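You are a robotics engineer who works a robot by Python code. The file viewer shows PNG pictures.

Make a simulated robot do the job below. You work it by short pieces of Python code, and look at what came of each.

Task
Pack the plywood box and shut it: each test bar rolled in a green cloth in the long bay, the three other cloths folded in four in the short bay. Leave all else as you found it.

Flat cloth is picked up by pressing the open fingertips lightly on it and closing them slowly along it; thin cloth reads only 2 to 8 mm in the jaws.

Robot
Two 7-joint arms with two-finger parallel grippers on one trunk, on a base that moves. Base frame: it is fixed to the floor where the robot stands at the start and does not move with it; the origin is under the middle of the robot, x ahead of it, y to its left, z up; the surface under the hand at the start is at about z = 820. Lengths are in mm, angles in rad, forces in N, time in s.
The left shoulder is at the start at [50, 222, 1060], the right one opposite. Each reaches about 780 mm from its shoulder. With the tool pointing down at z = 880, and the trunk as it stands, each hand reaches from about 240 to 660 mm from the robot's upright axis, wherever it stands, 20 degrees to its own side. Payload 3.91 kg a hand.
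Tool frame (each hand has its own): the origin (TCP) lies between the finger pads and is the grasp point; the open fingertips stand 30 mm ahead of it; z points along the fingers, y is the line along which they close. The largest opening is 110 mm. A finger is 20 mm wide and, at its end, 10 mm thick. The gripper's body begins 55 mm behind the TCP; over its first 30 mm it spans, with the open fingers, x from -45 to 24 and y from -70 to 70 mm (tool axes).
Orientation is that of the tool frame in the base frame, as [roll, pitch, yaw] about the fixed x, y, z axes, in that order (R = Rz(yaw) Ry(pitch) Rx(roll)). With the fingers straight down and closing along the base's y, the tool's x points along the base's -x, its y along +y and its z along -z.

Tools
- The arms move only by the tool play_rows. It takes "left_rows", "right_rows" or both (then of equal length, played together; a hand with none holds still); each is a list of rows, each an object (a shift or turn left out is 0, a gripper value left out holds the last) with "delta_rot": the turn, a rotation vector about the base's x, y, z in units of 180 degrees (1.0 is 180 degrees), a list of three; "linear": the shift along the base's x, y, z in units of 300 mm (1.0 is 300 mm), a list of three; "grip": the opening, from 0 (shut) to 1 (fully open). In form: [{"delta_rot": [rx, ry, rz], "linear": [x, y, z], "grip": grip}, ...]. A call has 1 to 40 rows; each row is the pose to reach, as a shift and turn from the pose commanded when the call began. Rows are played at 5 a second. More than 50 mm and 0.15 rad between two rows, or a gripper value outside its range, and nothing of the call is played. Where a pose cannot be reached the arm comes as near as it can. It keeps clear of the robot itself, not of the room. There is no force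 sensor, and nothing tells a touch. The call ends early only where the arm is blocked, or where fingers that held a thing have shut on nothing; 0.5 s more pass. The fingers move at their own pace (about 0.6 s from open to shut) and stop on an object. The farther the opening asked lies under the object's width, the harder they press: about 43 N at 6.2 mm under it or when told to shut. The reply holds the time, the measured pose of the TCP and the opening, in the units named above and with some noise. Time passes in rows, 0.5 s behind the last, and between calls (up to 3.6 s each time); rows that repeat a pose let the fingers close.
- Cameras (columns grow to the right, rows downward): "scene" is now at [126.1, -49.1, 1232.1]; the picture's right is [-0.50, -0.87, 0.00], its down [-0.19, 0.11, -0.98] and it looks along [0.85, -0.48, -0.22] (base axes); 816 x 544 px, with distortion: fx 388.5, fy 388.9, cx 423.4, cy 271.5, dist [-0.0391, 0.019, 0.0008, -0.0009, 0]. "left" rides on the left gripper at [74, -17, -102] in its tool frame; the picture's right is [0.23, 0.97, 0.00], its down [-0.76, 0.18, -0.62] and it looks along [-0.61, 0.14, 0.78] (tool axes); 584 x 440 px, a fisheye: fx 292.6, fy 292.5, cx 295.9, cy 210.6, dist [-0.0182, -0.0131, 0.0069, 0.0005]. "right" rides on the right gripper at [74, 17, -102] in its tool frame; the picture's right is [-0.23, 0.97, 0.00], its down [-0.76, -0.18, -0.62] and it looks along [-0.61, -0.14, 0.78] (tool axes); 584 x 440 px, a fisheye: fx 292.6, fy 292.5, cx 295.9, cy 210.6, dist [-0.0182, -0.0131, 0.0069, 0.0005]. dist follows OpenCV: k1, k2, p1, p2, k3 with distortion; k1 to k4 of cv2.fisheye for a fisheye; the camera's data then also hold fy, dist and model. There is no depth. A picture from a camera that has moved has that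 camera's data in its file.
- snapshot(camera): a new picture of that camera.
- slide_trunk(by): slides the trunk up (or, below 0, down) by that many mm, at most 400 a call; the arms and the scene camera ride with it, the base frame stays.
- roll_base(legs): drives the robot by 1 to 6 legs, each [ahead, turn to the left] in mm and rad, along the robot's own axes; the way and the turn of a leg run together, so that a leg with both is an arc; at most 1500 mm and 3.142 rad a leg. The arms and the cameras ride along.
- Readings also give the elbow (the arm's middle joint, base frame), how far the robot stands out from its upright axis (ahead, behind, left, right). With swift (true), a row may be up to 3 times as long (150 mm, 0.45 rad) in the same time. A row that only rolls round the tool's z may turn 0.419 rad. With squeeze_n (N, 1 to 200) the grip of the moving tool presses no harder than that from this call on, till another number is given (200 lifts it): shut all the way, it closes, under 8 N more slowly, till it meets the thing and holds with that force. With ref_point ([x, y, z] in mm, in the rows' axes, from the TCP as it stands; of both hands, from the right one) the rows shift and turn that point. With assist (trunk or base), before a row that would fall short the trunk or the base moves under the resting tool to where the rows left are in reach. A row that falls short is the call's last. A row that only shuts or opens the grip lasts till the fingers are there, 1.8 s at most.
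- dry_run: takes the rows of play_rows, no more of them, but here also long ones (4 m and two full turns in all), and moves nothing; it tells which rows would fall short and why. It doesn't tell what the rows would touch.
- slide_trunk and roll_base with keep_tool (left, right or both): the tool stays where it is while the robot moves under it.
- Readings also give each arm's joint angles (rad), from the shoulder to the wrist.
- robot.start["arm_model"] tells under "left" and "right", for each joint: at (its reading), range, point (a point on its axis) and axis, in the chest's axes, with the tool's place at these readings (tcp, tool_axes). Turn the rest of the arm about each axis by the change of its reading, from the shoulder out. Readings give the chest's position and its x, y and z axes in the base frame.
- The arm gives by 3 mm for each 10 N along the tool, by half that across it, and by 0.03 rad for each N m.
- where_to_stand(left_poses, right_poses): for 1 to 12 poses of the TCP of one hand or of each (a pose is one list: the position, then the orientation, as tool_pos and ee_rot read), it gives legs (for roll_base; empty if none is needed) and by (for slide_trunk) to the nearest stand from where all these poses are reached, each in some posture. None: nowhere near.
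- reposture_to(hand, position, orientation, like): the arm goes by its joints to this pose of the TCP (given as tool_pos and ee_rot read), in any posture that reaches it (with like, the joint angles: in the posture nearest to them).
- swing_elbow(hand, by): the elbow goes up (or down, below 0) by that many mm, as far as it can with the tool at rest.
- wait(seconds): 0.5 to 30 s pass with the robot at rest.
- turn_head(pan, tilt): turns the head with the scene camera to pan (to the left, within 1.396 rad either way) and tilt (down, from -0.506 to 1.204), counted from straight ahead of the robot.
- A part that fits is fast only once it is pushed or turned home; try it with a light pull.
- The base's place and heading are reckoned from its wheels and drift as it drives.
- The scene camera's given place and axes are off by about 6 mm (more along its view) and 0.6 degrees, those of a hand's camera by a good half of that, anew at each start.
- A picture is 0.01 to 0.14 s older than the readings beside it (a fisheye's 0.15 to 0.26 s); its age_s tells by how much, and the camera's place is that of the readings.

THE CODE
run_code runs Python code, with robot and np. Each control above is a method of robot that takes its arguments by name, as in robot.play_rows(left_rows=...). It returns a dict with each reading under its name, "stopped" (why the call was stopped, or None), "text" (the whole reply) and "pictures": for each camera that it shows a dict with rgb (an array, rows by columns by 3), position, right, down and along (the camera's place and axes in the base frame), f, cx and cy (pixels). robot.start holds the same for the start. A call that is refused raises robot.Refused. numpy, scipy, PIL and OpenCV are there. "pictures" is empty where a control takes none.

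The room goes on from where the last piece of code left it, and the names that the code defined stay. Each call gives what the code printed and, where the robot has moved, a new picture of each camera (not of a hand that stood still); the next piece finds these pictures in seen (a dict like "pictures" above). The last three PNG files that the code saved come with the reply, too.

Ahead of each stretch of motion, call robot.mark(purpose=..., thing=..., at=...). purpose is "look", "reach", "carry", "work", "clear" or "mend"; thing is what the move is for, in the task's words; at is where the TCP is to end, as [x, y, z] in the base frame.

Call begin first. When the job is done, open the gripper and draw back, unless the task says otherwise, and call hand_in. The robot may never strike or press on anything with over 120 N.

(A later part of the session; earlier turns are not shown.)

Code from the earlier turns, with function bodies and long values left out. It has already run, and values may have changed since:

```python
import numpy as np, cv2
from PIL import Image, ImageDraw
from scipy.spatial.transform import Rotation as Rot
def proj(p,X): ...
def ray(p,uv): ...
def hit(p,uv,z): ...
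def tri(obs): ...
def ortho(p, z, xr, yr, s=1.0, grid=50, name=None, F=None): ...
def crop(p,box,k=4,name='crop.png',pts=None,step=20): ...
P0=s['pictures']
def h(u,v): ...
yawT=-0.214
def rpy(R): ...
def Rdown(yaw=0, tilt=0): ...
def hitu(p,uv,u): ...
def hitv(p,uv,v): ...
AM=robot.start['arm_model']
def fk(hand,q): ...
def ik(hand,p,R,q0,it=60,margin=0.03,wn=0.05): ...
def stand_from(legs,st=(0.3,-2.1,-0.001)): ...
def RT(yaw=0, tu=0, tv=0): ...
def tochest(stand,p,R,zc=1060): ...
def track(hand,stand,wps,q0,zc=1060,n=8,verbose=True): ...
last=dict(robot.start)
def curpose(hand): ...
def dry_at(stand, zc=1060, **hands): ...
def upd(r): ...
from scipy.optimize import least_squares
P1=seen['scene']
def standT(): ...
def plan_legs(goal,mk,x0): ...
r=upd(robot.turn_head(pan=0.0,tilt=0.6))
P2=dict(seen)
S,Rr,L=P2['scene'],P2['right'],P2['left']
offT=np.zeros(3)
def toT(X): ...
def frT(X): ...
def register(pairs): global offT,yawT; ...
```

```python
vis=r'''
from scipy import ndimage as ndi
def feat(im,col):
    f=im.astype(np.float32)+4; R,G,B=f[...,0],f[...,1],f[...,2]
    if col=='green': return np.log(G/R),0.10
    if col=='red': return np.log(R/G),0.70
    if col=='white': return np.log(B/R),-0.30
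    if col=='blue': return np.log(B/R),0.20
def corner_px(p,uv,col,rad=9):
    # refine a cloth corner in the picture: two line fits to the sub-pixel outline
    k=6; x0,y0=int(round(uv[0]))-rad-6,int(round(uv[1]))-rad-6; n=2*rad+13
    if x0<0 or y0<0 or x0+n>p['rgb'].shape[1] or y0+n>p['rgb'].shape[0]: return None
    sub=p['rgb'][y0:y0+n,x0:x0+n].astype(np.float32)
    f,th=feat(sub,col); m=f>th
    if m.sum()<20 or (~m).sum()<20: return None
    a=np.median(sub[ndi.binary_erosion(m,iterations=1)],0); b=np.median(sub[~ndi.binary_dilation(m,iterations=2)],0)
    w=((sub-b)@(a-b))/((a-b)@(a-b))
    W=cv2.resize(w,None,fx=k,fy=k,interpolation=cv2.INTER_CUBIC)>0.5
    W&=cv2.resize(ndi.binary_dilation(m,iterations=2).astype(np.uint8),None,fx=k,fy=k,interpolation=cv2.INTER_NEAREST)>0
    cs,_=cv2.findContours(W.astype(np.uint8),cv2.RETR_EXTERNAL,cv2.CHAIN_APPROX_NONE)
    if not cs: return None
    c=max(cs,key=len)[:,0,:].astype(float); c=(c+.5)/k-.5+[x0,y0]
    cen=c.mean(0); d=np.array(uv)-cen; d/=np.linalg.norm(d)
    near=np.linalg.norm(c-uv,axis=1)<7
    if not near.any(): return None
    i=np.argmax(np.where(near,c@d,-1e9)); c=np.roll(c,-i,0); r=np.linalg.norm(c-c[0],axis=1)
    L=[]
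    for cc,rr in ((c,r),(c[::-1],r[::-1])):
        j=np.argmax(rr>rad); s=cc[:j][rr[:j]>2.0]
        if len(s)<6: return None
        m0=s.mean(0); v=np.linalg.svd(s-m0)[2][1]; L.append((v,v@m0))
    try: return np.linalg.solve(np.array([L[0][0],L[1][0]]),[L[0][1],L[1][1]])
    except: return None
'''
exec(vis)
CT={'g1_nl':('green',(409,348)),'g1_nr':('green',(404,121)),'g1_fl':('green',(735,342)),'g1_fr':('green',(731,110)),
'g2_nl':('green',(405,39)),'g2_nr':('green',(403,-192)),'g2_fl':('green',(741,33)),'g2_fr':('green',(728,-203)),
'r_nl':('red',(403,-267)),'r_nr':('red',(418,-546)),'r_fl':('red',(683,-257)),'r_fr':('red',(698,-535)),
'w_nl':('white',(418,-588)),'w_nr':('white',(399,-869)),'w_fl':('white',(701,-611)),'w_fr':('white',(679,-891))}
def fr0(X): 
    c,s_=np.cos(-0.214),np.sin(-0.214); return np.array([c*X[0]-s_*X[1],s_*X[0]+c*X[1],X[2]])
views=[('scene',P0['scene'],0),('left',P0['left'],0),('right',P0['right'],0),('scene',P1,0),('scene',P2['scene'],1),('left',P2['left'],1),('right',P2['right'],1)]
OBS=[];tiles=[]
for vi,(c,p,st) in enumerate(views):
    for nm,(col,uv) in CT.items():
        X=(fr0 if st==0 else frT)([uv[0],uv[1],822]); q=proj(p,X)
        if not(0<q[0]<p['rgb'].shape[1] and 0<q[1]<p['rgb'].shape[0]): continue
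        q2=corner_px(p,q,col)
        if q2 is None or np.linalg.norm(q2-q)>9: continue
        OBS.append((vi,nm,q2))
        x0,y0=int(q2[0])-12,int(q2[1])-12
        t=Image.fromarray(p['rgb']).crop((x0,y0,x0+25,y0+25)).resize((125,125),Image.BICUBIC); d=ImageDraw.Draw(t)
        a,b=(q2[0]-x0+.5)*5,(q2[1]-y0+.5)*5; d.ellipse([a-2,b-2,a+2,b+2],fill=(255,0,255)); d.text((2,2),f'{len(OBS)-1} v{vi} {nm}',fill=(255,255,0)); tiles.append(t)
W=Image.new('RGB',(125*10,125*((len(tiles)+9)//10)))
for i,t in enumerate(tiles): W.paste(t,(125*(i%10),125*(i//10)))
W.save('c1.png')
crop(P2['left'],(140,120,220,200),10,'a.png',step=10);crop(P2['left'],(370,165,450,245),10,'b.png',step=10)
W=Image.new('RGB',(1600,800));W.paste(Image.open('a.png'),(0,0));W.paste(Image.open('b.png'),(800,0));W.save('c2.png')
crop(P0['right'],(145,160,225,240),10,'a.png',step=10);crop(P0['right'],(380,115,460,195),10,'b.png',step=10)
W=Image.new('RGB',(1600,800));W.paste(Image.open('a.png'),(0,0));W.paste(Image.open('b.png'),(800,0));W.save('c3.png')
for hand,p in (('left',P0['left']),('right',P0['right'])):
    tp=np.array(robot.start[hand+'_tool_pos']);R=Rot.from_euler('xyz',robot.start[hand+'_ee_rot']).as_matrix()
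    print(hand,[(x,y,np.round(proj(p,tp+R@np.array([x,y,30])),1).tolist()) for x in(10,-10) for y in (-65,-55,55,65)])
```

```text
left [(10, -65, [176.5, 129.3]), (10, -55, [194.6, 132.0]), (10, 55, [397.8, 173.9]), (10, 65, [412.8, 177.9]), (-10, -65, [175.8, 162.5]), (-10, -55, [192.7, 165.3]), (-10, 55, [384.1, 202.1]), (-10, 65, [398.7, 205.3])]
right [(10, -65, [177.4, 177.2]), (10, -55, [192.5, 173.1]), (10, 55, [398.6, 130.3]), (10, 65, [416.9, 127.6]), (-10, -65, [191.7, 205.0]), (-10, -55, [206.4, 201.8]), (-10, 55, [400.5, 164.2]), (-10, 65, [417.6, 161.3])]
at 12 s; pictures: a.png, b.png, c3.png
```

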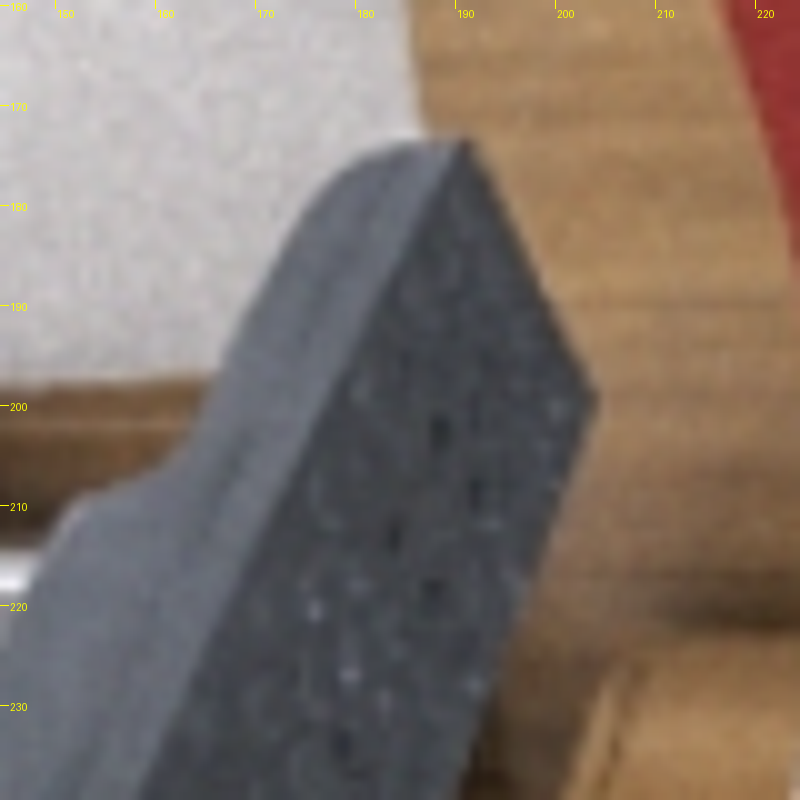

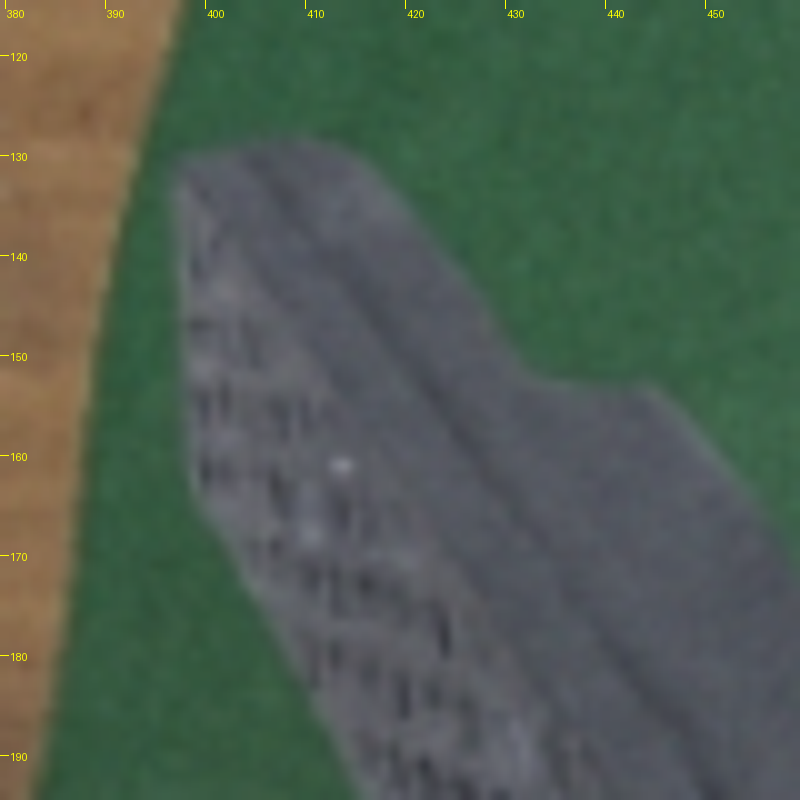

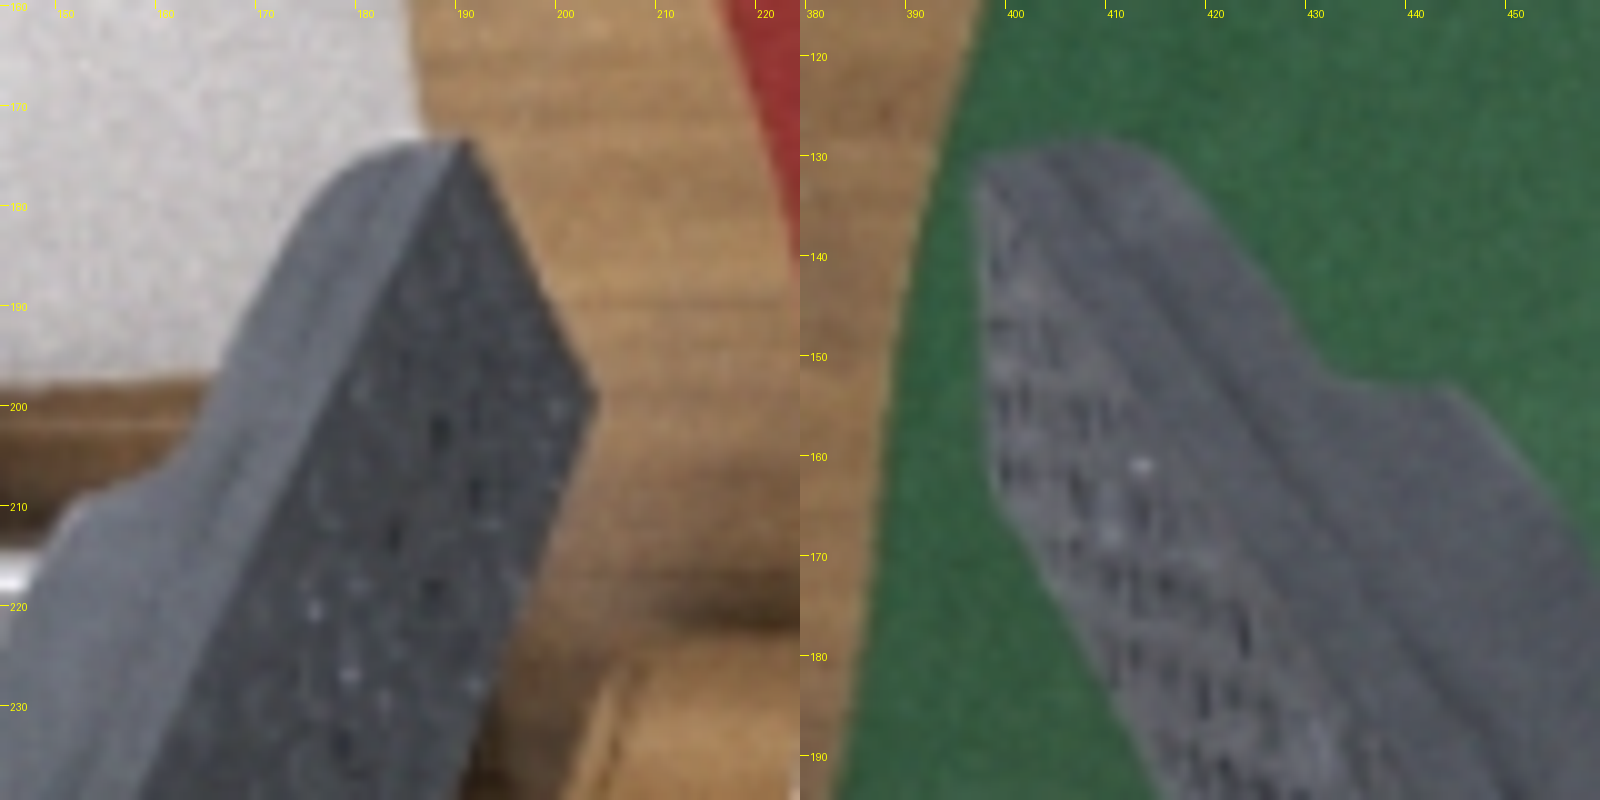

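View /workdir/runs/start0/c1.png

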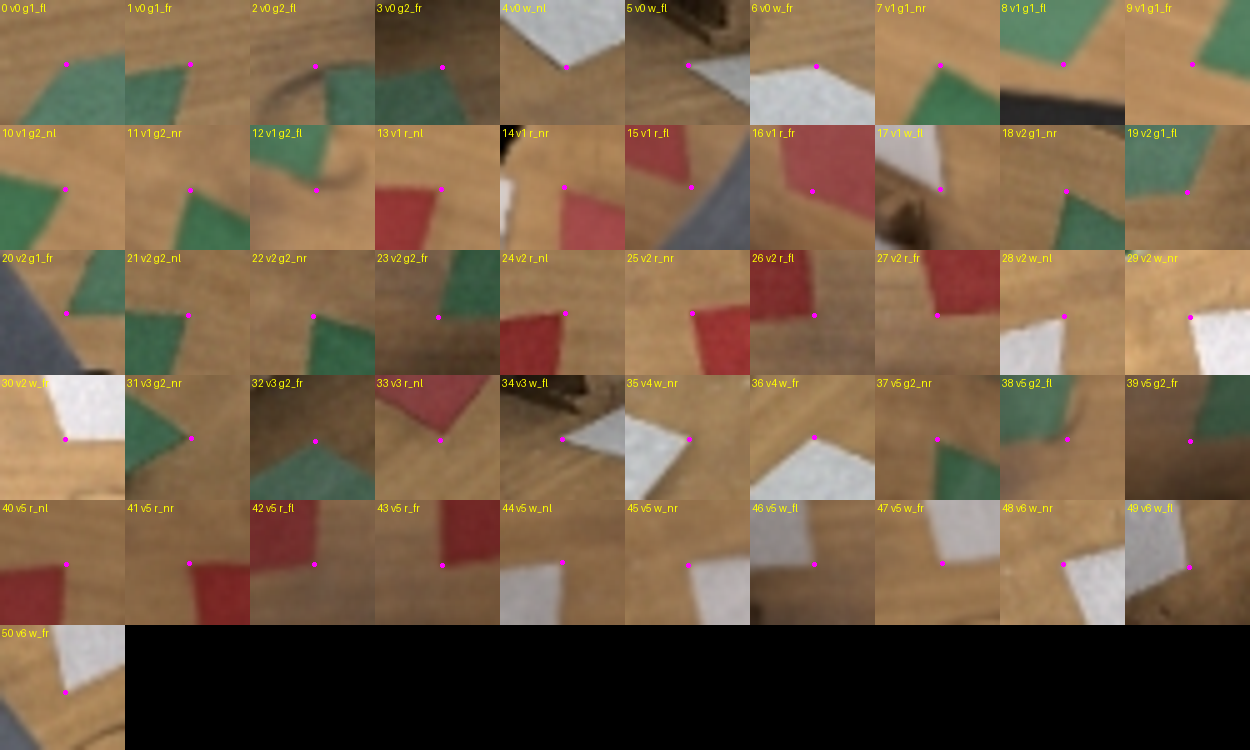

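View /workdir/runs/start0/c2.png

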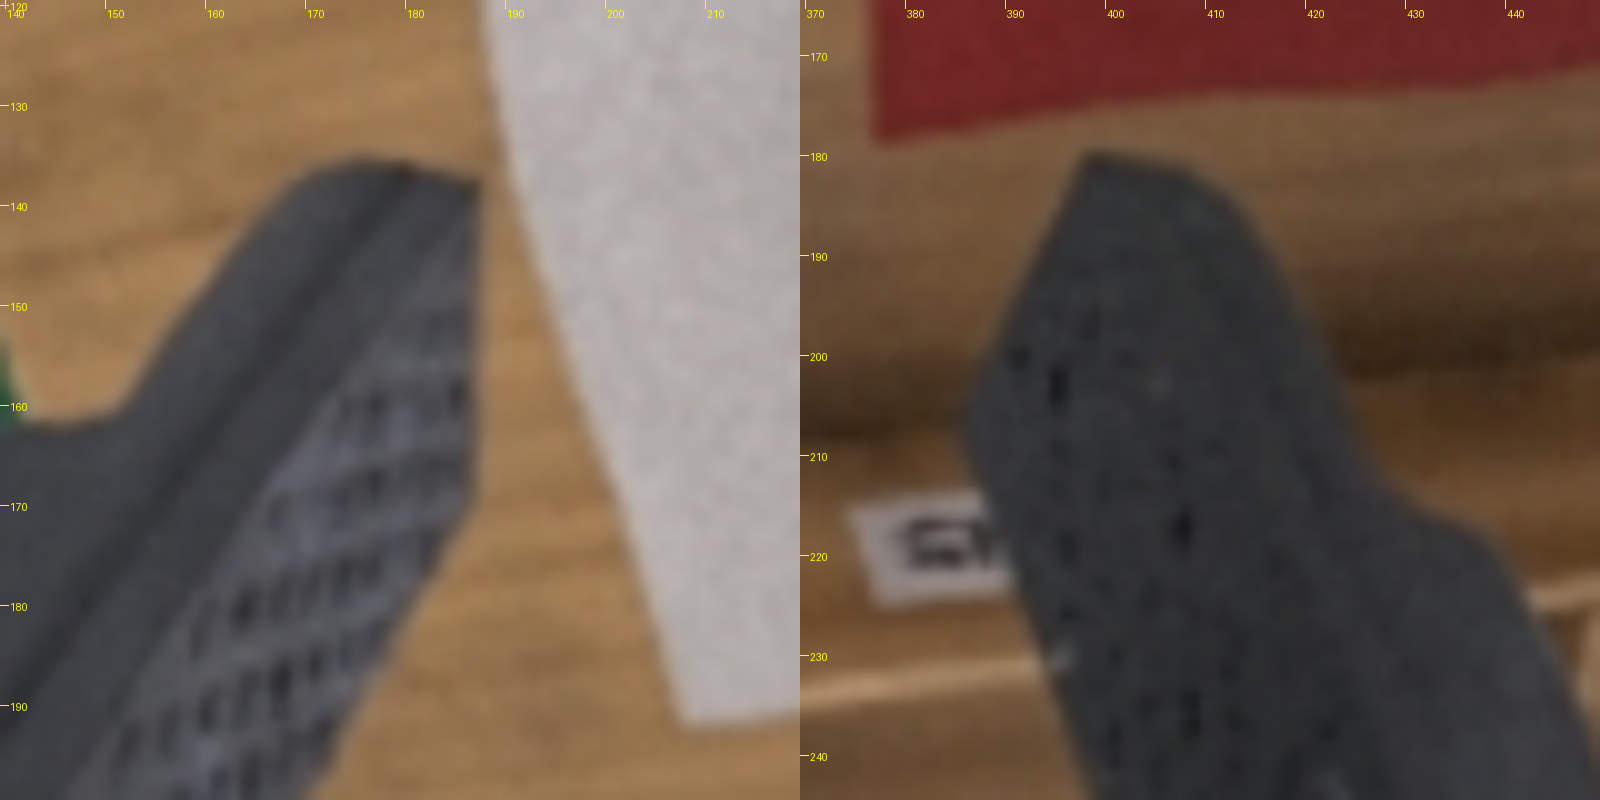

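```python
bad={2,12,16,38,9,33,32}
OB=[o for i,o in enumerate(OBS) if i not in bad]
OB+=[(0,'r_fl',h(916,851)),(0,'r_fr',h(1169,789)),(0,'r_nr',h(1467,1000)),(3,'r_fl',np.array([153.5,213.5])),(3,'r_nl',np.array([291,276.5]))]
FING={'left':[((10,-55),(187.5,137.2)),((-10,-55),(187,170)),((10,55),(398,179.5)),((-10,55),(385,206.5))],
'right':[((10,-55),(191.3,173)),((-10,-55),(204.5,199.5)),((10,55),(396.5,130)),((-10,55),(398.7,164))]}
CAL={c:np.zeros(6) for c in('scene','left','right')}
def fix(c,p,cal=None):
    k=(CAL if cal is None else cal)[c]; M=np.array([p['right'],p['down'],p['along']]).T
    M2=M@Rot.from_rotvec(k[:3]).as_matrix()
    q=dict(p); q['right'],q['down'],q['along']=M2.T; q['position']=np.array(p['position'])+M@k[3:]
    return q
names=list(CT); cams=('scene','left','right')
def unpack(z,nst):
    cal={c:z[6*i:6*i+6] for i,c in enumerate(cams)}
    zt=z[18]; dr=z[19:19+3*nst].reshape(-1,3); pts=z[19+3*nst:].reshape(-1,2)
    return cal,zt,dr,pts
def resid(z,nst,ret=False):
    cal,zt,dr,pts=unpack(z,nst); R=[]
    fv=[fix(c,p,cal) for c,p,st in views]
    for vi,nm,uv in OB:
        st=views[vi][2]; X=np.r_[pts[names.index(nm)],zt]
        y,ox,oy=(-0.214,0,0) if st==0 else dr[st-1]
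        X=Rot.from_euler('z',y).apply(X)+[ox,oy,0]
        R+=list((proj(fv[vi],X)-uv)/0.5)
    if ret: return np.array(R).reshape(-1,2)*0.5
    for hand in FING:
        tp=np.array(robot.start[hand+'_tool_pos']);Rt=Rot.from_euler('xyz',robot.start[hand+'_ee_rot']).as_matrix()
        p=fix(hand,P0[hand],cal)
        for (x,y),uv in FING[hand]: R+=list((proj(p,tp+Rt@np.array([x,y,30]))-uv)/1.5)
    for c in cams:
        k=1 if c=='scene' else 0.6
        R+=list(cal[c][:3]/(0.007*k))+list(cal[c][3:]/(4.5*k))
    R.append((zt-822)/5)
    return np.array(R)
z0=np.r_[np.zeros(18),822,yawT,offT[:2],np.array([CT[n][1] for n in names],float).ravel()]
sol=least_squares(resid,z0,args=(1,),loss='soft_l1',x_scale='jac')
cal,zt,dr,pts=unpack(sol.x,1)
for c in cams: print(c,np.round(np.degrees(cal[c][:3]),2).tolist(),cal[c][3:])
print(zt,dr.tolist()); e=resid(sol.x,1,True); print('rms',np.sqrt((e**2).mean())); print([(i,OB[i][:2],np.round(e[i],1).tolist()) for i in range(len(OB)) if np.abs(e[i]).max()>1.2])
for n,p_ in zip(names,pts): print(n,p_)
print(resid(sol.x,1)[2*len(OB):2*len(OB)+16]*1.5)
```

```text
scene [-0.33, -0.53, -0.04] [ 1.5  1.7 -2.9]
left [-0.02, 0.05, 0.08] [ 1.8 -3.2  3.7]
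right [-0.42, 0.23, 0.01] [ 0.3 -0.6 -1.1]
815.8396633422838 [[-0.225370259941746, -33.6958164397752, 9.122153567448088]]
rms 0.3246791734865885
[]
g1_nl [803.8 485.2]
g1_nr [403.6 122.4]
g1_fl [738.8 349.8]
g1_fr [736.9 115. ]
g2_nl [406.2  44.4]
g2_nr [ 403.7 -188.7]
g2_fl [541.8 156.1]
g2_fr [ 736.2 -197.7]
r_nl [ 403.5 -264. ]
r_nr [ 420.5 -546.4]
r_fl [ 687.6 -252.8]
r_fr [ 704.6 -534.7]
w_nl [ 420.5 -588.5]
w_nr [ 402.8 -870.6]
w_fl [ 706.2 -611.7]
w_fr [ 687.7 -894.7]
[ 0.6 -0.7 -0.1  0.4 -1.1 -0.9 -2.1  0.8  0.2 -0.6  0.9  1.3 -0.1 -0.1 -0.5 -0.4]
at 12 s; pictures: none, as the robot has not moved
```

```python
CAL=cal; yawT=float(dr[0][0]); offT=np.r_[dr[0][1:],0]
S,Rr,L=[fix(c,P2[c]) for c in('scene','right','left')]
for nm,o in {'b1r':[(L,(258.7,215.8)),(Rr,(511,161.5)),(S,(98.5,304))],'b1l':[(L,(337.6,209)),(Rr,(558,137.3))],'b2r':[(L,(264.8,242.3)),(Rr,(514.3,186.5)),(S,(56.5,284))],'b2l':[(L,(338.3,238)),(Rr,(558,161.8))]}.items():
    X,e=tri([(p,np.array(u,float)) for p,u in o]); print(nm,toT(X),np.round(e,1))
print(standT())
mot=r'''
from scipy.interpolate import PchipInterpolator, CubicHermiteSpline
CMD={}   # commanded pose in the chest-fixed sense is re-read after base moves
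GRIP={'left':110.,'right':110.}
def RzT(): return Rot.from_euler('z',yawT).as_matrix()
def meas(hand):
    p,R=curpose(hand); return toT(p),RzT().T@R
def sync(hands=('left','right')):
    for hd in hands: CMD[hd]=curpose(hd)
def cmdT(hand):
    p,R=CMD[hand]; return toT(p),RzT().T@R
def path(hand,wps,start=None):
    # wps: (t, p or None, R or None, opening or None[, 'stop']) in table frame; smooth, 5 rows a second
    p0,R0=cmdT(hand) if start is None else start
    T=[0];Pp=[p0];Rs=[R0];G=[GRIP[hand]];stop=[True]
    for w in wps:
        T.append(w[0]);Pp.append(Pp[-1] if w[1] is None else np.array(w[1],float));Rs.append(Rs[-1] if w[2] is None else w[2]);G.append(G[-1] if w[3] is None else w[3]);stop.append(len(w)>4)
    stop[-1]=True; T=np.array(T,float)
    def spl(Y):
        Y=np.array(Y,float)
        d=PchipInterpolator(T,Y,axis=0).derivative()(T); d[np.array(stop)]=0
        return CubicHermiteSpline(T,Y,d,axis=0)
    ts=np.arange(1,int(round(T[-1]*5))+1)/5
    P=spl(Pp)(ts); g=np.interp(ts,T,G)
    rv=[Rot.from_matrix(Rs[i+1]@Rs[i].T).as_rotvec() for i in range(len(T)-1)]
    cum=np.r_[0,np.cumsum([np.linalg.norm(v)+1e-9 for v in rv])]; a=spl(cum)(ts); out=[]
    for k,t in enumerate(ts):
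        i=min(np.searchsorted(T,t-1e-9)-1,len(rv)-1); f=np.clip((a[k]-cum[i])/(cum[i+1]-cum[i]),0,1)
        out.append((P[k],Rot.from_rotvec(rv[i]*f).as_matrix()@Rs[i],float(g[k])))
    return out
def torows(hand,seq):
    p0,R0=CMD[hand]; rows=[]; pp,RR=p0,R0; mx=[0,0]
    for p,R,g in seq:
        pb=frT(p);Rb=RzT()@R
        mx=[max(mx[0],np.linalg.norm(pb-pp)),max(mx[1],np.linalg.norm(Rot.from_matrix(Rb@RR.T).as_rotvec()))]; pp,RR=pb,Rb
        rows.append({'linear':((pb-p0)/300).tolist(),'delta_rot':(Rot.from_matrix(Rb@R0.T).as_rotvec()/np.pi).tolist(),'grip':float(np.clip(g/110,0,1))})
    return rows,mx
def brief(hands=('left','right')):
    for hd in hands:
        p,R=meas(hd); pc,Rc=cmdT(hd)
        print(hd,'T',p,'off',p-pc,'rot %.3f'%np.linalg.norm(Rot.from_matrix(R@Rc.T).as_rotvec()),'open',last[hd+'_opening'],'q',last[hd+'_joint angles'],'elbow',toT(last[hd+'_elbow']))
    print('t',last['time'],'chest z',last['chest position'][2],'stand',standT())
def play(left=None,right=None,dry=False,**kw):
    seqs={k:list(v) for k,v in(('left',left),('right',right)) if v is not None}
    n=max(len(v) for v in seqs.values())
    for v in seqs.values(): v+= [v[-1]]*(n-len(v))
    a={}
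    for hd,v in seqs.items():
        a[hd+'_rows'],mx=torows(hd,v)
        if dry: print(hd,n,'rows, max step %.0f mm %.3f rad'%tuple(mx))
        elif mx[0]>50 or mx[1]>0.15: raise ValueError(('step too long',hd,mx))
    d=robot.dry_run(**a)
    if dry or 'every row is in reach' not in d['text']:
        print('DRY:',d['text'])
        if dry: return d
        if not kw.pop('force',False): raise ValueError('not in reach')
    kw.pop('force',None)
    r=upd(robot.play_rows(**a,**kw))
    extra={k:v for k,v in r.items() if k not in robot.start and k!='pictures'}
    if r['stopped'] or extra: print('!!',r['stopped'],extra)
    for hd,v in seqs.items():
        CMD[hd]=(frT(v[-1][0]),RzT()@v[-1][1]); GRIP[hd]=v[-1][2]
        if r['stopped'] or np.linalg.norm(curpose(hd)[0]-CMD[hd][0])>15: print('resync',hd); sync([hd])
    brief(list(seqs)); return r
def mark(purpose,thing,at): robot.mark(purpose=purpose,thing=thing,at=[float(x) for x in frT(at)])
def snap(c):
    r=upd(robot.snapshot(camera=c)); return fix(c,r['pictures'][c])
'''
exec(mot); sync()
brief()
Lw=path('left',[(3.2,[790,-707,960],RT(90,18),62)])
play(left=Lw,dry=True)
r=dry_at(tuple(standT()),left=[([790,-707,960],RT(90,18)),([818,-707,870],RT(90,18))]);print(r['text'])
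```

```text
b1r [ 740.2 -786.4  849.3] [1.5 0.5 2.6]
b1l [ 744.9 -625.6  853.1] [0.6 0.5]
b2r [ 814.1 -788.6  854.5] [1.3 0.2 2.8]
b2l [ 824.5 -627.6  852.9] [0.4 0.4]
[ 194.9 -542.1  -20.9]
left T [ 444.8 -670.5 1221.9] off [0. 0. 0.] rot 0.000 open 110.0 q [2.714, 0.087, -1.782, 1.311, -0.449, 1.794, -1.909] elbow [ 444.9 -393.7 1330. ]
right T [  334.8 -1095.   1215.6] off [0. 0. 0.] rot 0.000 open 110.0 q [2.704, -0.044, 1.955, 1.203, 0.431, 1.782, 2.089] elbow [ 285.4 -821.1 1327. ]
t 11.9 chest z 1060.3 stand [ 194.9 -542.1  -20.9]
left 16 rows, max step 41 mm 0.182 rad
DRY: every row is in reach
every row is in reach
at 12 s; pictures: scene
```

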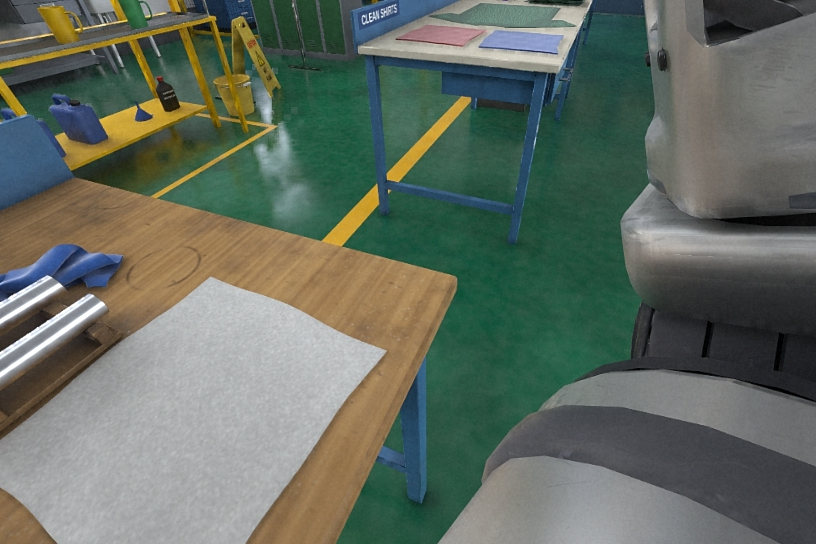

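```python
Rb2=RT(90,18); zb=Rb2[:,2]
pre2=np.array([819,-708,853])-zb*110
Lw=path('left',[(4.0,pre2,Rb2,60)])
Rw=path('right',[(4.0,[590,-930,1010],RT(90,10),60)])
mark('reach','test bars',pre2)
r=play(left=Lw,right=Rw)
r=upd(robot.turn_head(pan=0.1,tilt=0.6)); print(r['stopped'],r.get('cut short'),r['head pan, tilt'])
```

```text
DRY: right hand would fall short: row 10, 11, 12, 13, 14, 15, 16, 17, 18, 19, 20 (row 10: joint 2, 6 at its end (1 is at the shoulder); short by 28.0 mm and 0.14 rad; another posture of the arm reaches the last pose; with assist the robot looks for a place from which the rows are in reach)
Traceback (most recent call last):
  File "code18", line 6, in <module>
    r=play(left=Lw,right=Rw)
ValueError: not in reach
at 12 s; pictures: scene
```

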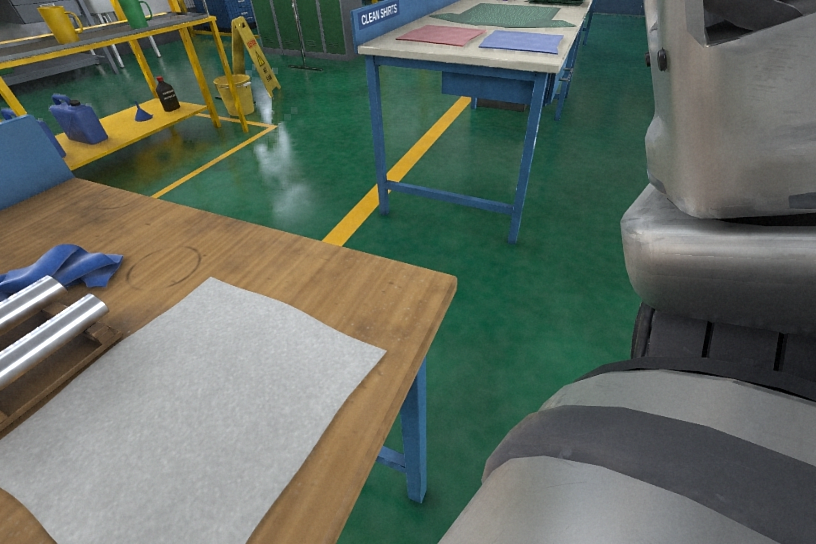

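```python
def sols(hand,stand,p,R,zc=1060,n=60,seed=0):
    rng=np.random.default_rng(seed); rg=np.array(AM[hand]['range']); pc,Rc=tochest(stand,p,R,zc); out=[]
    for i in range(n):
        q0=rng.uniform(rg[:,0],rg[:,1])
        q,ep,er,pts=ik(hand,pc,Rc,q0,it=80)
        if ep<1 and er<0.01:
            out.append((np.minimum(q-rg[:,0],rg[:,1]-q)[[0,1,2,4,5,6]].min(),q,pts[3]+[0,0,zc]))
    out.sort(key=lambda a:-a[0]); return out
st=tuple(standT())
for yw in (90,270):
    print('yaw',yw)
    for m,q,e in sols('right',st,[590,-930,1000],RT(yw,10))[:12]: print(round(m,2),np.round(q,2).tolist(),e)
print('fold pose')
for m,q,e in sols('right',(130,0,0),[420,-120,851],RT(180,0))[:12]: print(round(m,2),np.round(q,2).tolist(),e)
```

```text
yaw 90
0.54 [2.07, 0.76, -1.87, 1.55, -1.29, 1.47, 1.95] [ 253.5 -414.1 1163.3]
0.52 [2.04, 0.77, -1.83, 1.55, 1.84, -1.49, -1.18] [ 254.9 -415.3 1158.4]
0.44 [2.23, 0.71, -2.12, 1.55, 2.0, -1.34, -1.24] [ 243.7 -402.9 1196.9]
0.31 [2.31, 0.66, -2.26, 1.56, 2.09, -1.27, -1.27] [ 238.4 -393.3 1215.4]
0.27 [1.7, 0.77, -1.34, 1.55, -1.55, 1.73, 1.99] [ 274.1 -416.  1094.2]
0.25 [1.67, 0.77, -1.29, 1.55, 1.56, -1.76, -1.15] [ 276.  -414.8 1087.4]
0.23 [1.65, 0.76, -1.26, 1.55, 1.55, -1.78, -1.15] [ 277.1 -414.1 1083.9]
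0.15 [1.55, 0.73, -1.12, 1.55, 1.47, -1.85, -1.15] [ 283.  -408.3 1064.6]
0.11 [-0.87, 2.45, 0.96, 1.55, -1.1, 1.31, 1.89] [ 241.3 -398.6 1205.6]
0.1 [1.49, 0.71, -1.02, 1.55, -1.73, 1.91, 1.98] [ 287.  -403.  1051.7]
0.1 [-1.05, 2.38, 1.24, 1.55, 1.87, -1.45, -1.19] [ 252.1 -413.2 1167.8]
0.09 [-0.83, 2.48, 0.89, 1.55, -1.06, 1.27, 1.87] [ 238.8 -393.8 1214.5]
yaw 270
0.58 [2.14, 0.74, -1.99, 1.55, -1.22, 1.41, -1.21] [ 249.1 -409.9 1178.7]
0.58 [2.14, 0.74, -1.99, 1.56, 1.92, -1.41, 1.93] [ 248.9 -410.  1178.8]
0.54 [2.07, 0.76, -1.88, 1.55, 1.86, -1.46, 1.95] [ 253.3 -414.  1164. ]
0.49 [2.0, 0.78, -1.77, 1.55, -1.34, 1.52, -1.17] [ 257.4 -416.6 1150.3]
0.46 [1.96, 0.78, -1.72, 1.55, 1.78, -1.54, 1.97] [ 259.2 -417.5 1143.7]
0.45 [2.23, 0.71, -2.12, 1.55, -1.14, 1.34, -1.24] [ 244.  -403.1 1196.3]
0.42 [1.9, 0.78, -1.63, 1.55, 1.73, -1.59, 1.98] [ 262.7 -418.4 1132. ]
0.41 [2.25, 0.7, -2.15, 1.55, 2.02, -1.32, 1.9] [ 242.5 -400.8 1201.2]
0.26 [1.69, 0.77, -1.32, 1.55, -1.56, 1.75, -1.15] [ 275.  -415.4 1091. ]
0.21 [2.37, 0.62, -2.36, 1.55, -0.97, 1.21, -1.31] [ 234.4 -383.6 1230. ]
0.18 [1.59, 0.74, -1.17, 1.55, -1.64, 1.83, -1.15] [ 281.  -410.4 1071.2]
0.17 [2.39, 0.6, -2.39, 1.55, 2.19, -1.19, 1.82] [ 233.1 -380.1 1234.6]
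fold pose
0.57 [1.66, 0.73, -1.75, 2.35, -1.6, 1.44, 1.62] [ 284.  -406.2 1078.6]
0.41 [2.07, 0.6, -2.15, 2.35, -1.46, 1.09, 1.61] [ 279.1 -377.5 1171.1]
0.33 [1.36, 0.74, -1.44, 2.35, 1.45, -1.67, -1.54] [ 279.2 -407.3 1013.5]
0.31 [1.33, 0.73, -1.41, 2.35, -1.7, 1.69, 1.6] [ 278.6 -406.6 1008.3]
0.18 [2.3, 0.43, -2.39, 2.35, -1.33, 0.83, 1.55] [ 265.9 -335.2 1231.9]
0.16 [1.14, 0.69, -1.22, 2.35, -1.76, 1.85, 1.58] [ 271.7 -398.2  966.3]
0.14 [2.33, 0.4, -2.42, 2.35, 1.84, -0.79, -1.61] [ 262.9 -326.6 1240.9]
0.13 [1.11, 0.68, -1.18, 2.35, 1.37, -1.87, -1.57] [ 270.1 -396.2  958.9]
0.1 [1.07, 0.67, -1.14, 2.35, 1.36, -1.91, -1.58] [ 268.1 -393.2  949.9]
0.07 [1.04, 0.66, -1.11, 2.35, -1.8, 1.94, 1.56] [ 266.5 -390.4  942.6]
0.07 [1.03, 0.66, -1.1, 2.35, 1.34, -1.94, -1.59] [ 266.  -389.8  940.9]
0.04 [-1.09, 2.53, 1.0, 2.35, -1.47, 1.11, 1.61] [ 279.6 -379.3 1167.4]
at 12 s; pictures: none, as the robot has not moved
```

```python
pw=np.array([570,-930,1050.]); Rw_=RT(270,10)
q,ep,er,pts_=ik('right',*tochest(st,pw,Rw_),[2.14,0.74,-1.99,1.55,-1.22,1.41,-1.21]); print(np.round(q,2).tolist(),ep)
mark('reach','test bars',pw)
try:
    r=upd(robot.reposture_to(hand='right',position=frT(pw).tolist(),orientation=rpy(RzT()@Rw_).tolist(),like=[float(x) for x in q]))
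    print(r['stopped'],{k:v for k,v in r.items() if k not in robot.start}); sync(['right']); brief()
except robot.Refused as e: print('refused',e)
```

```text
[2.24, 0.77, -1.95, 1.56, -1.17, 1.52, -1.21] 0.05122896710376623
None {}
left T [ 444.7 -670.4 1221.9] off [-0.1  0.1  0. ] rot 0.000 open 110.0 q [2.714, 0.087, -1.782, 1.312, -0.449, 1.794, -1.909] elbow [ 444.9 -393.7 1330. ]
right T [ 570.4 -929.6 1050. ] off [0. 0. 0.] rot 0.000 open 110.0 q [2.194, 0.773, -1.885, 1.555, -1.199, 1.555, -1.199] elbow [  267.7 -1017.   1187. ]
t 19.5 chest z 1060.3 stand [ 194.9 -542.1  -20.9]
at 20 s; pictures: scene, right
```

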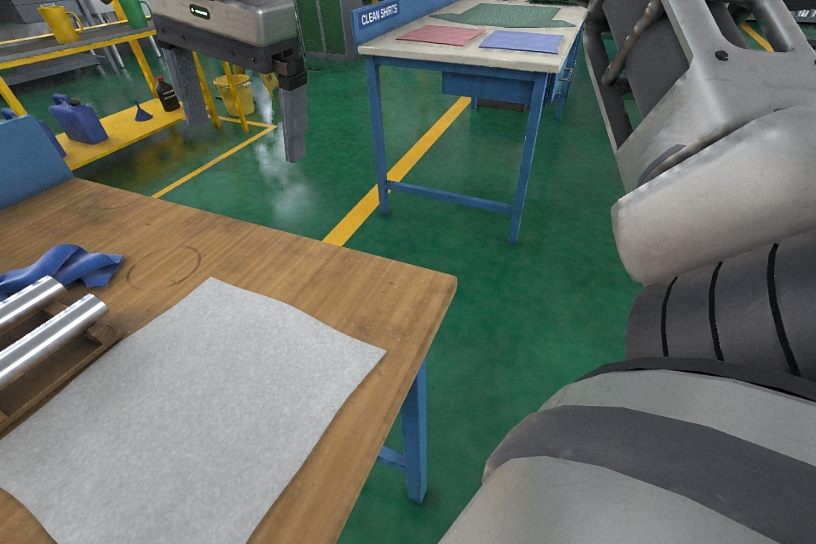

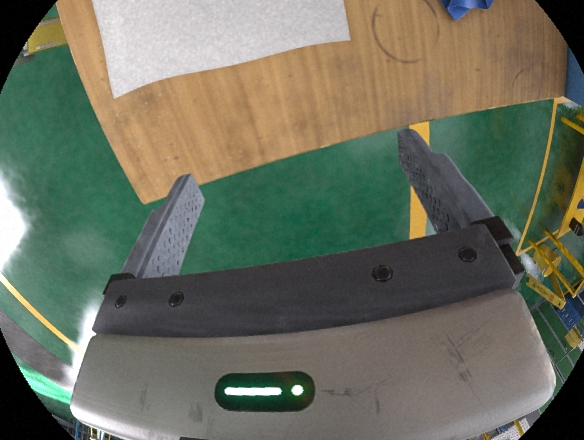

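```python
P3=dict(seen)
Lw=path('left',[(4.0,pre2,Rb2,60)])
mark('reach','test bars',pre2)
r=play(left=Lw)
r=upd(robot.turn_head(pan=0.1,tilt=0.6)); print(r['stopped'],r.get('cut short'),r['head pan, tilt'])
```

```text
!! None {"left joints allow a turn about the tool's z of": [2.618, -3.491]}
left T [ 785.  -707.7  957.1] off [-0.   0.3 -0.5] rot 0.006 open 59.9 q [2.0, 0.012, -2.203, 0.915, -1.127, 1.26, -0.44] elbow [ 575.2 -465.3 1174. ]
t 23.9 chest z 1060.6 stand [ 194.9 -542.1  -20.9]
None None [0.099, 0.6]
at 26 s; pictures: scene, left
```

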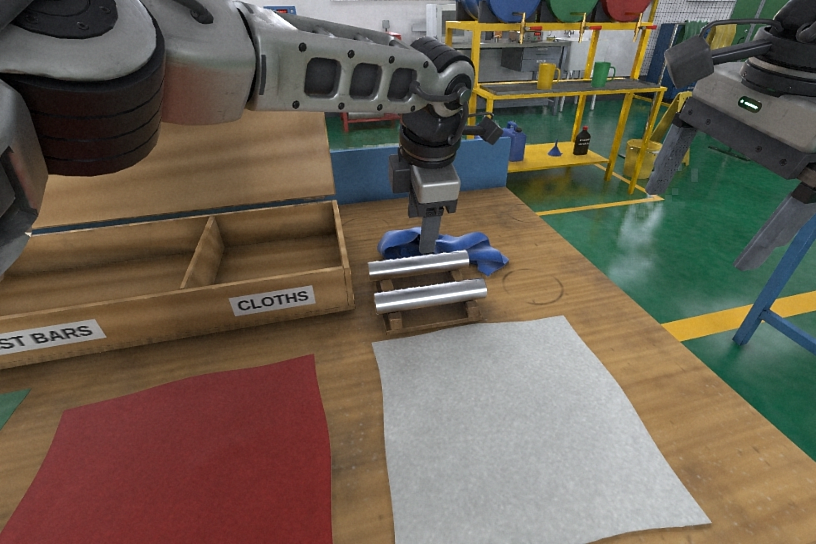

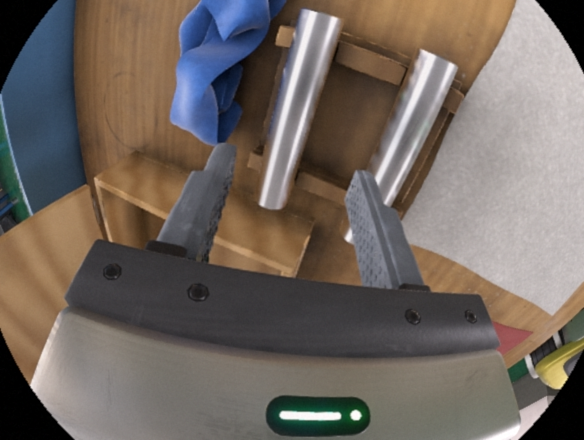

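```python
P4=dict(seen); S4=fix('scene',P4['scene']); L4=fix('left',P4['left'])
crop(L4,(150,0,480,260),4,'c1.png',step=20)
crop(S4,(350,215,520,345),8,'c2.png',step=10)
```

```text
at 26 s; pictures: c1.png, c2.png
```

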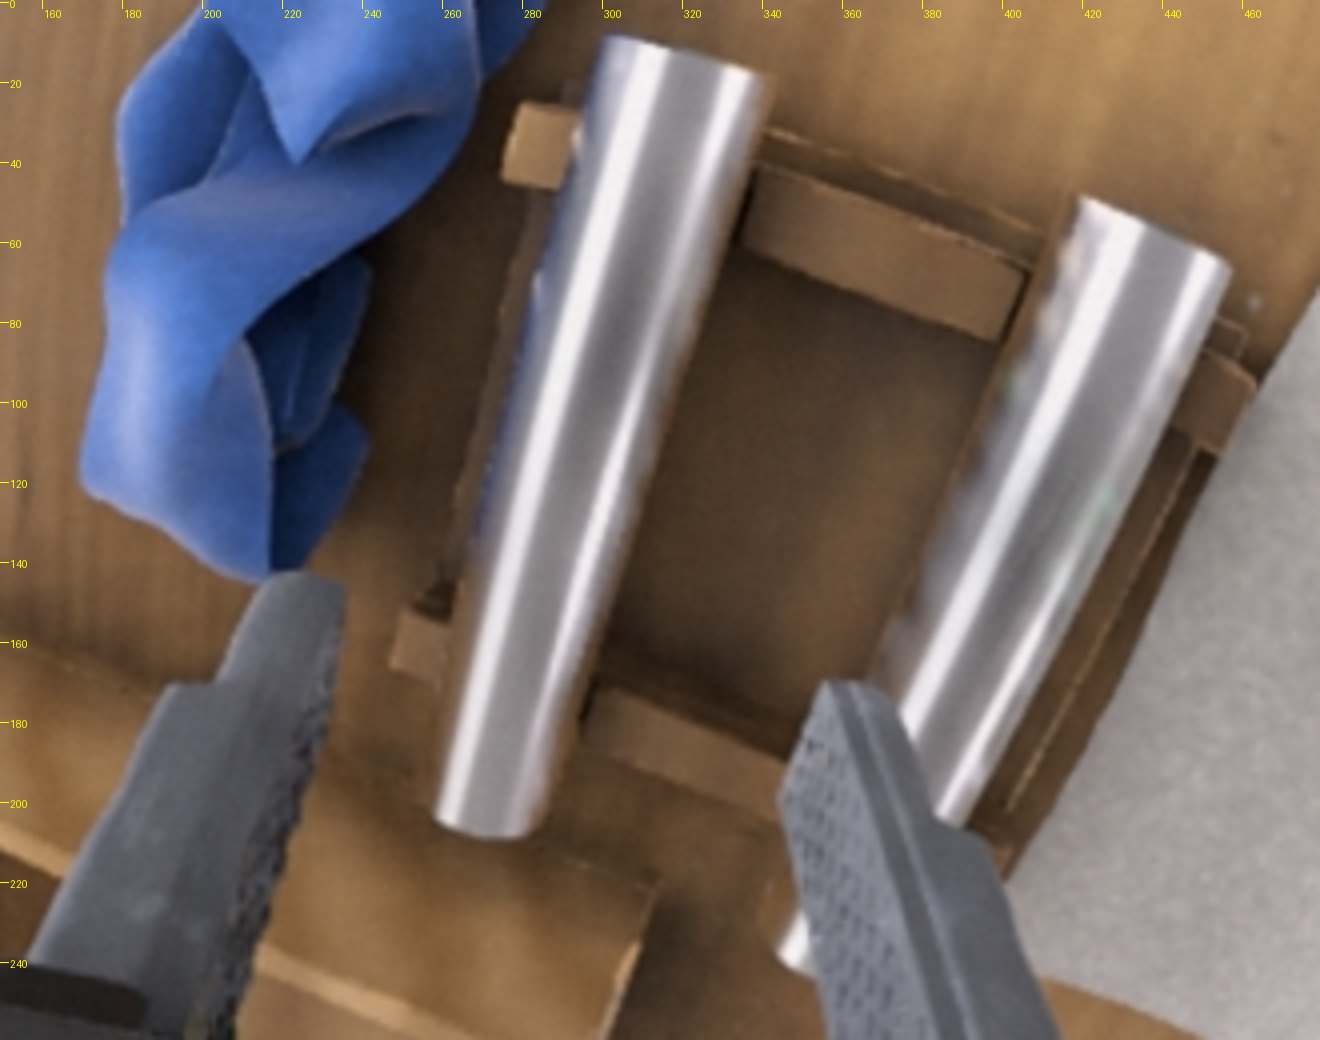

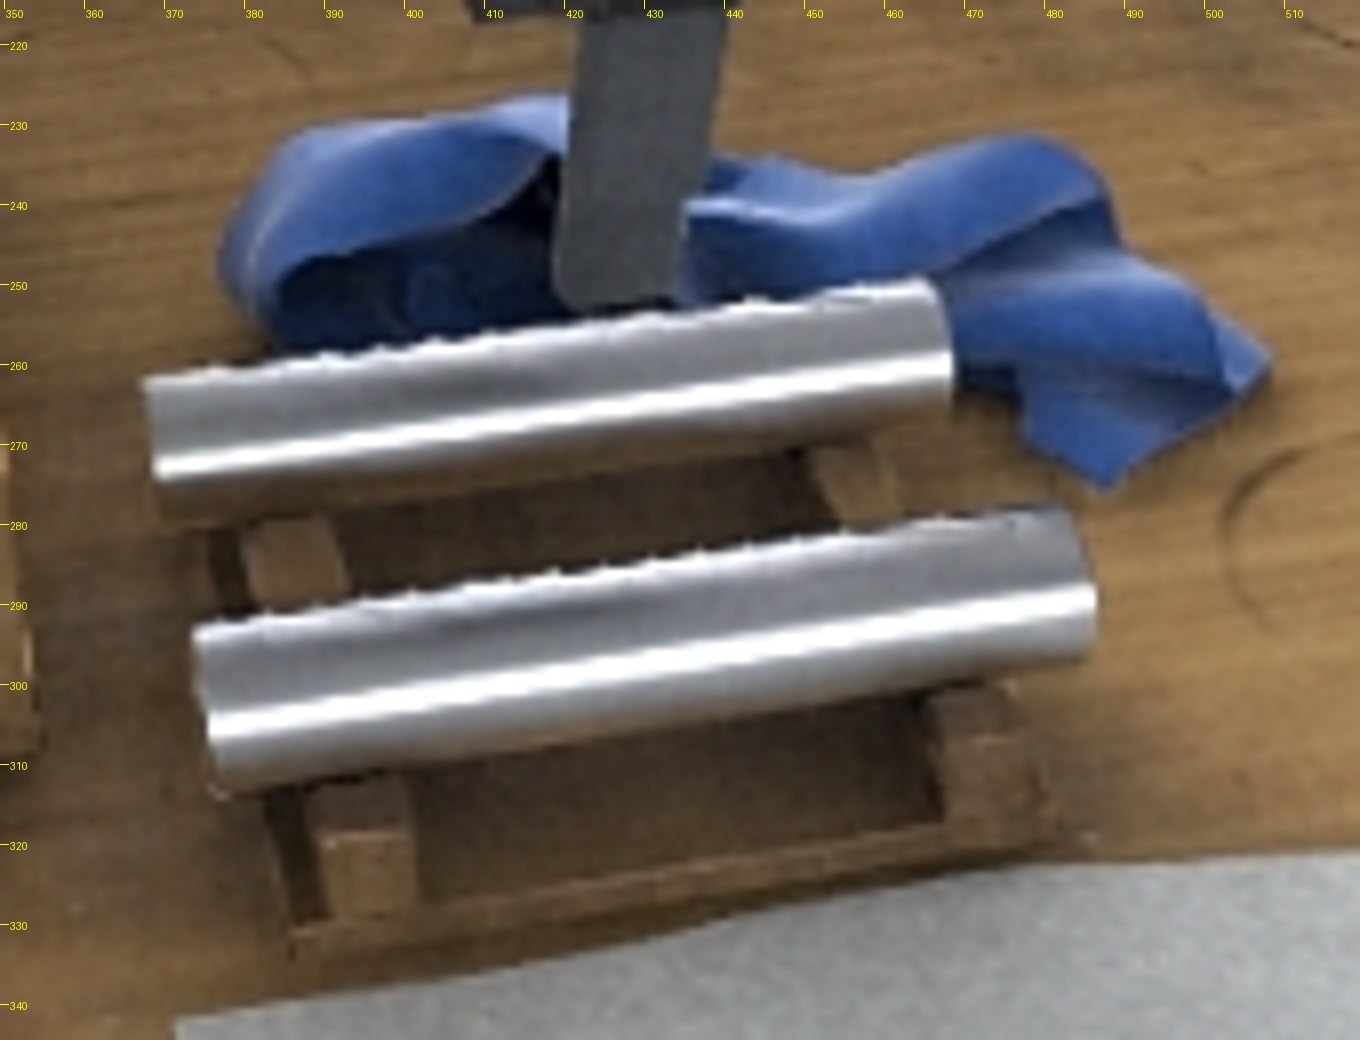

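```python
def addview(c,p,st,which=None,tol=9):
    views.append((c,p,st)); vi=len(views)-1; got=[]
    for nm in (which or names):
        col=CT[nm][0]; X=frT([*PT[nm],zt]); q=proj(fix(c,p),X)
        if not(0<q[0]<p['rgb'].shape[1] and 0<q[1]<p['rgb'].shape[0]): continue
        q2=corner_px(p,q,col)
        if q2 is None or np.linalg.norm(q2-q)>tol: continue
        OB.append((vi,nm,q2)); got.append((nm,np.round(q2-q,1).tolist()))
    print(c,got)
PT={n:p_ for n,p_ in zip(names,pts)}; PT['g1_nl']=np.array([409,352.]);PT['g2_fl']=np.array([745,36.])
addview('right',P3['right'],1); addview('scene',P4['scene'],1); addview('left',P4['left'],1)
OB+=[(len(views)-2,'r_fr',np.array([313,354.5])),(len(views)-2,'r_fl',np.array([63,410.5]))]
sol=least_squares(resid,sol.x,args=(1,),loss='soft_l1',x_scale='jac')
cal,zt,dr,pts=unpack(sol.x,1); CAL=cal
for c in cams: print(c,np.round(np.degrees(cal[c][:3]),2).tolist(),cal[c][3:])
print(zt,dr.tolist()); e=resid(sol.x,1,True); print('rms',np.sqrt((e**2).mean())); print([(i,OB[i][:2],np.round(e[i],1).tolist()) for i in range(len(OB)) if np.abs(e[i]).max()>1.2])
yawT=float(dr[0][0]); offT=np.r_[dr[0][1:],0]
S4=fix('scene',P4['scene']); L4=fix('left',P4['left']); L2=fix('left',P2['left']); R2=fix('right',P2['right'])
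for nm,o in {'b2r':[(L4,(321.7,13.7)),(S4,(466.4,258)),(R2,(514.3,186.5))],'b2l':[(L4,(271.5,202)),(S4,(368.7,271.3))],'b1r':[(L4,(436.7,58)),(S4,(484.2,287)),(R2,(511,161.5))],'b1l':[(S4,(375.2,303.5)),(L2,(337.6,209)),(R2,(558,137.3))]}.items():
    X,e=tri([(p,np.array(u,float)) for p,u in o]); print(nm,toT(X),np.round(e,1),toT(hit(o[0][0],np.array(o[0][1]),853)))
print('dia',np.linalg.norm(hit(L4,np.array((300.5,8)),853)-hit(L4,np.array((343,19.5)),853)))
print('rail top',toT(tri([(L4,np.array((463.5,96.))),(S4,np.array((478,306.)))])[0]))
brief()
```

```text
right [('w_nr', [-1.7, 4.1]), ('w_fr', [-2.2, 2.5])]
scene [('g2_fr', [-0.6, -0.5]), ('r_fl', [0.3, 4.7]), ('r_fr', [-1.0, -0.4]), ('w_nr', [1.6, 2.1]), ('w_fl', [-1.0, 0.2]), ('w_fr', [0.1, 0.7])]
left [('g1_fr', [5.7, 1.4]), ('w_nl', [3.2, 3.1])]
scene [-0.28, -0.48, -0.03] [ 3.9  0.9 -4. ]
left [0.15, -0.14, 0.15] [ 2.1 -2.8  2.7]
right [-0.15, 0.18, 0.06] [-0.   0.1 -2.9]
819.6357383009263 [[-0.22690314944711332, -31.677475443258952, 7.3270711049219885]]
rms 0.6881992625147527
[(27, (3, 'g2_nr'), [-0.2, -1.4]), (52, (8, 'r_fl'), [-1.4, -4.4]), (57, (9, 'g1_fr'), [-3.8, 0.2]), (58, (9, 'w_nl'), [-0.7, -1.2]), (60, (8, 'r_fl'), [0.9, 1.3])]
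b2r [ 813.4 -786.   854.9] [2.2 0.9 1. ] [ 815.3 -786.4  853. ]
b2l [ 817.1 -627.3  856.9] [0.7 0.4] [ 818.5 -623.6  853. ]
b1r [ 733.9 -784.2  853.6] [2.2 1.2 0.6] [ 734.3 -782.7  853. ]
b1l [ 738.9 -624.8  855.9] [0.7 0.5 0.8] [ 740.9 -625.3  853. ]
dia 30.154632015885447
rail top [ 705.5 -765.4  846.1]
left T [ 783.7 -705.   957.4] off [-0.1  0.5 -0.2] rot 0.007 open 59.9 q [2.002, 0.012, -2.204, 0.916, -1.127, 1.26, -0.44] elbow [ 573.3 -462.2 1174. ]
right T [ 569.5 -927.6 1049.9] off [ 0.  -0.2 -0.1] rot 0.003 open 110.0 q [2.194, 0.773, -1.885, 1.555, -1.197, 1.555, -1.197] elbow [  266.9 -1015.3  1187. ]
t 25.5 chest z 1060.6 stand [ 193.3 -540.5  -20.9]
at 26 s; pictures: none, as the robot has not moved
```

```python
Rb2=RT(88.5,18); g2=np.array([816,-706,855])-Rb2[:,2]*18
Lw=path('left',[(1.2,g2,Rb2,56,'stop'),(1.4,None,None,56,'stop'),(2.0,None,None,18),(2.2,None,None,18)])
mark('reach','test bars',g2)
r=play(left=Lw)
```

```text
!! None {"left joints allow a turn about the tool's z of": [2.443, -3.491]}
left T [ 811.  -705.7  872.7] off [0.6 0.3 0.6] rot 0.009 open 29.7 q [1.778, -0.009, -2.164, 0.775, -1.285, 1.176, -0.483] elbow [ 587.7 -475.3 1111. ]
t 28.4 chest z 1060.4 stand [ 193.3 -540.5  -20.9]
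at 28 s; pictures: scene, left
```

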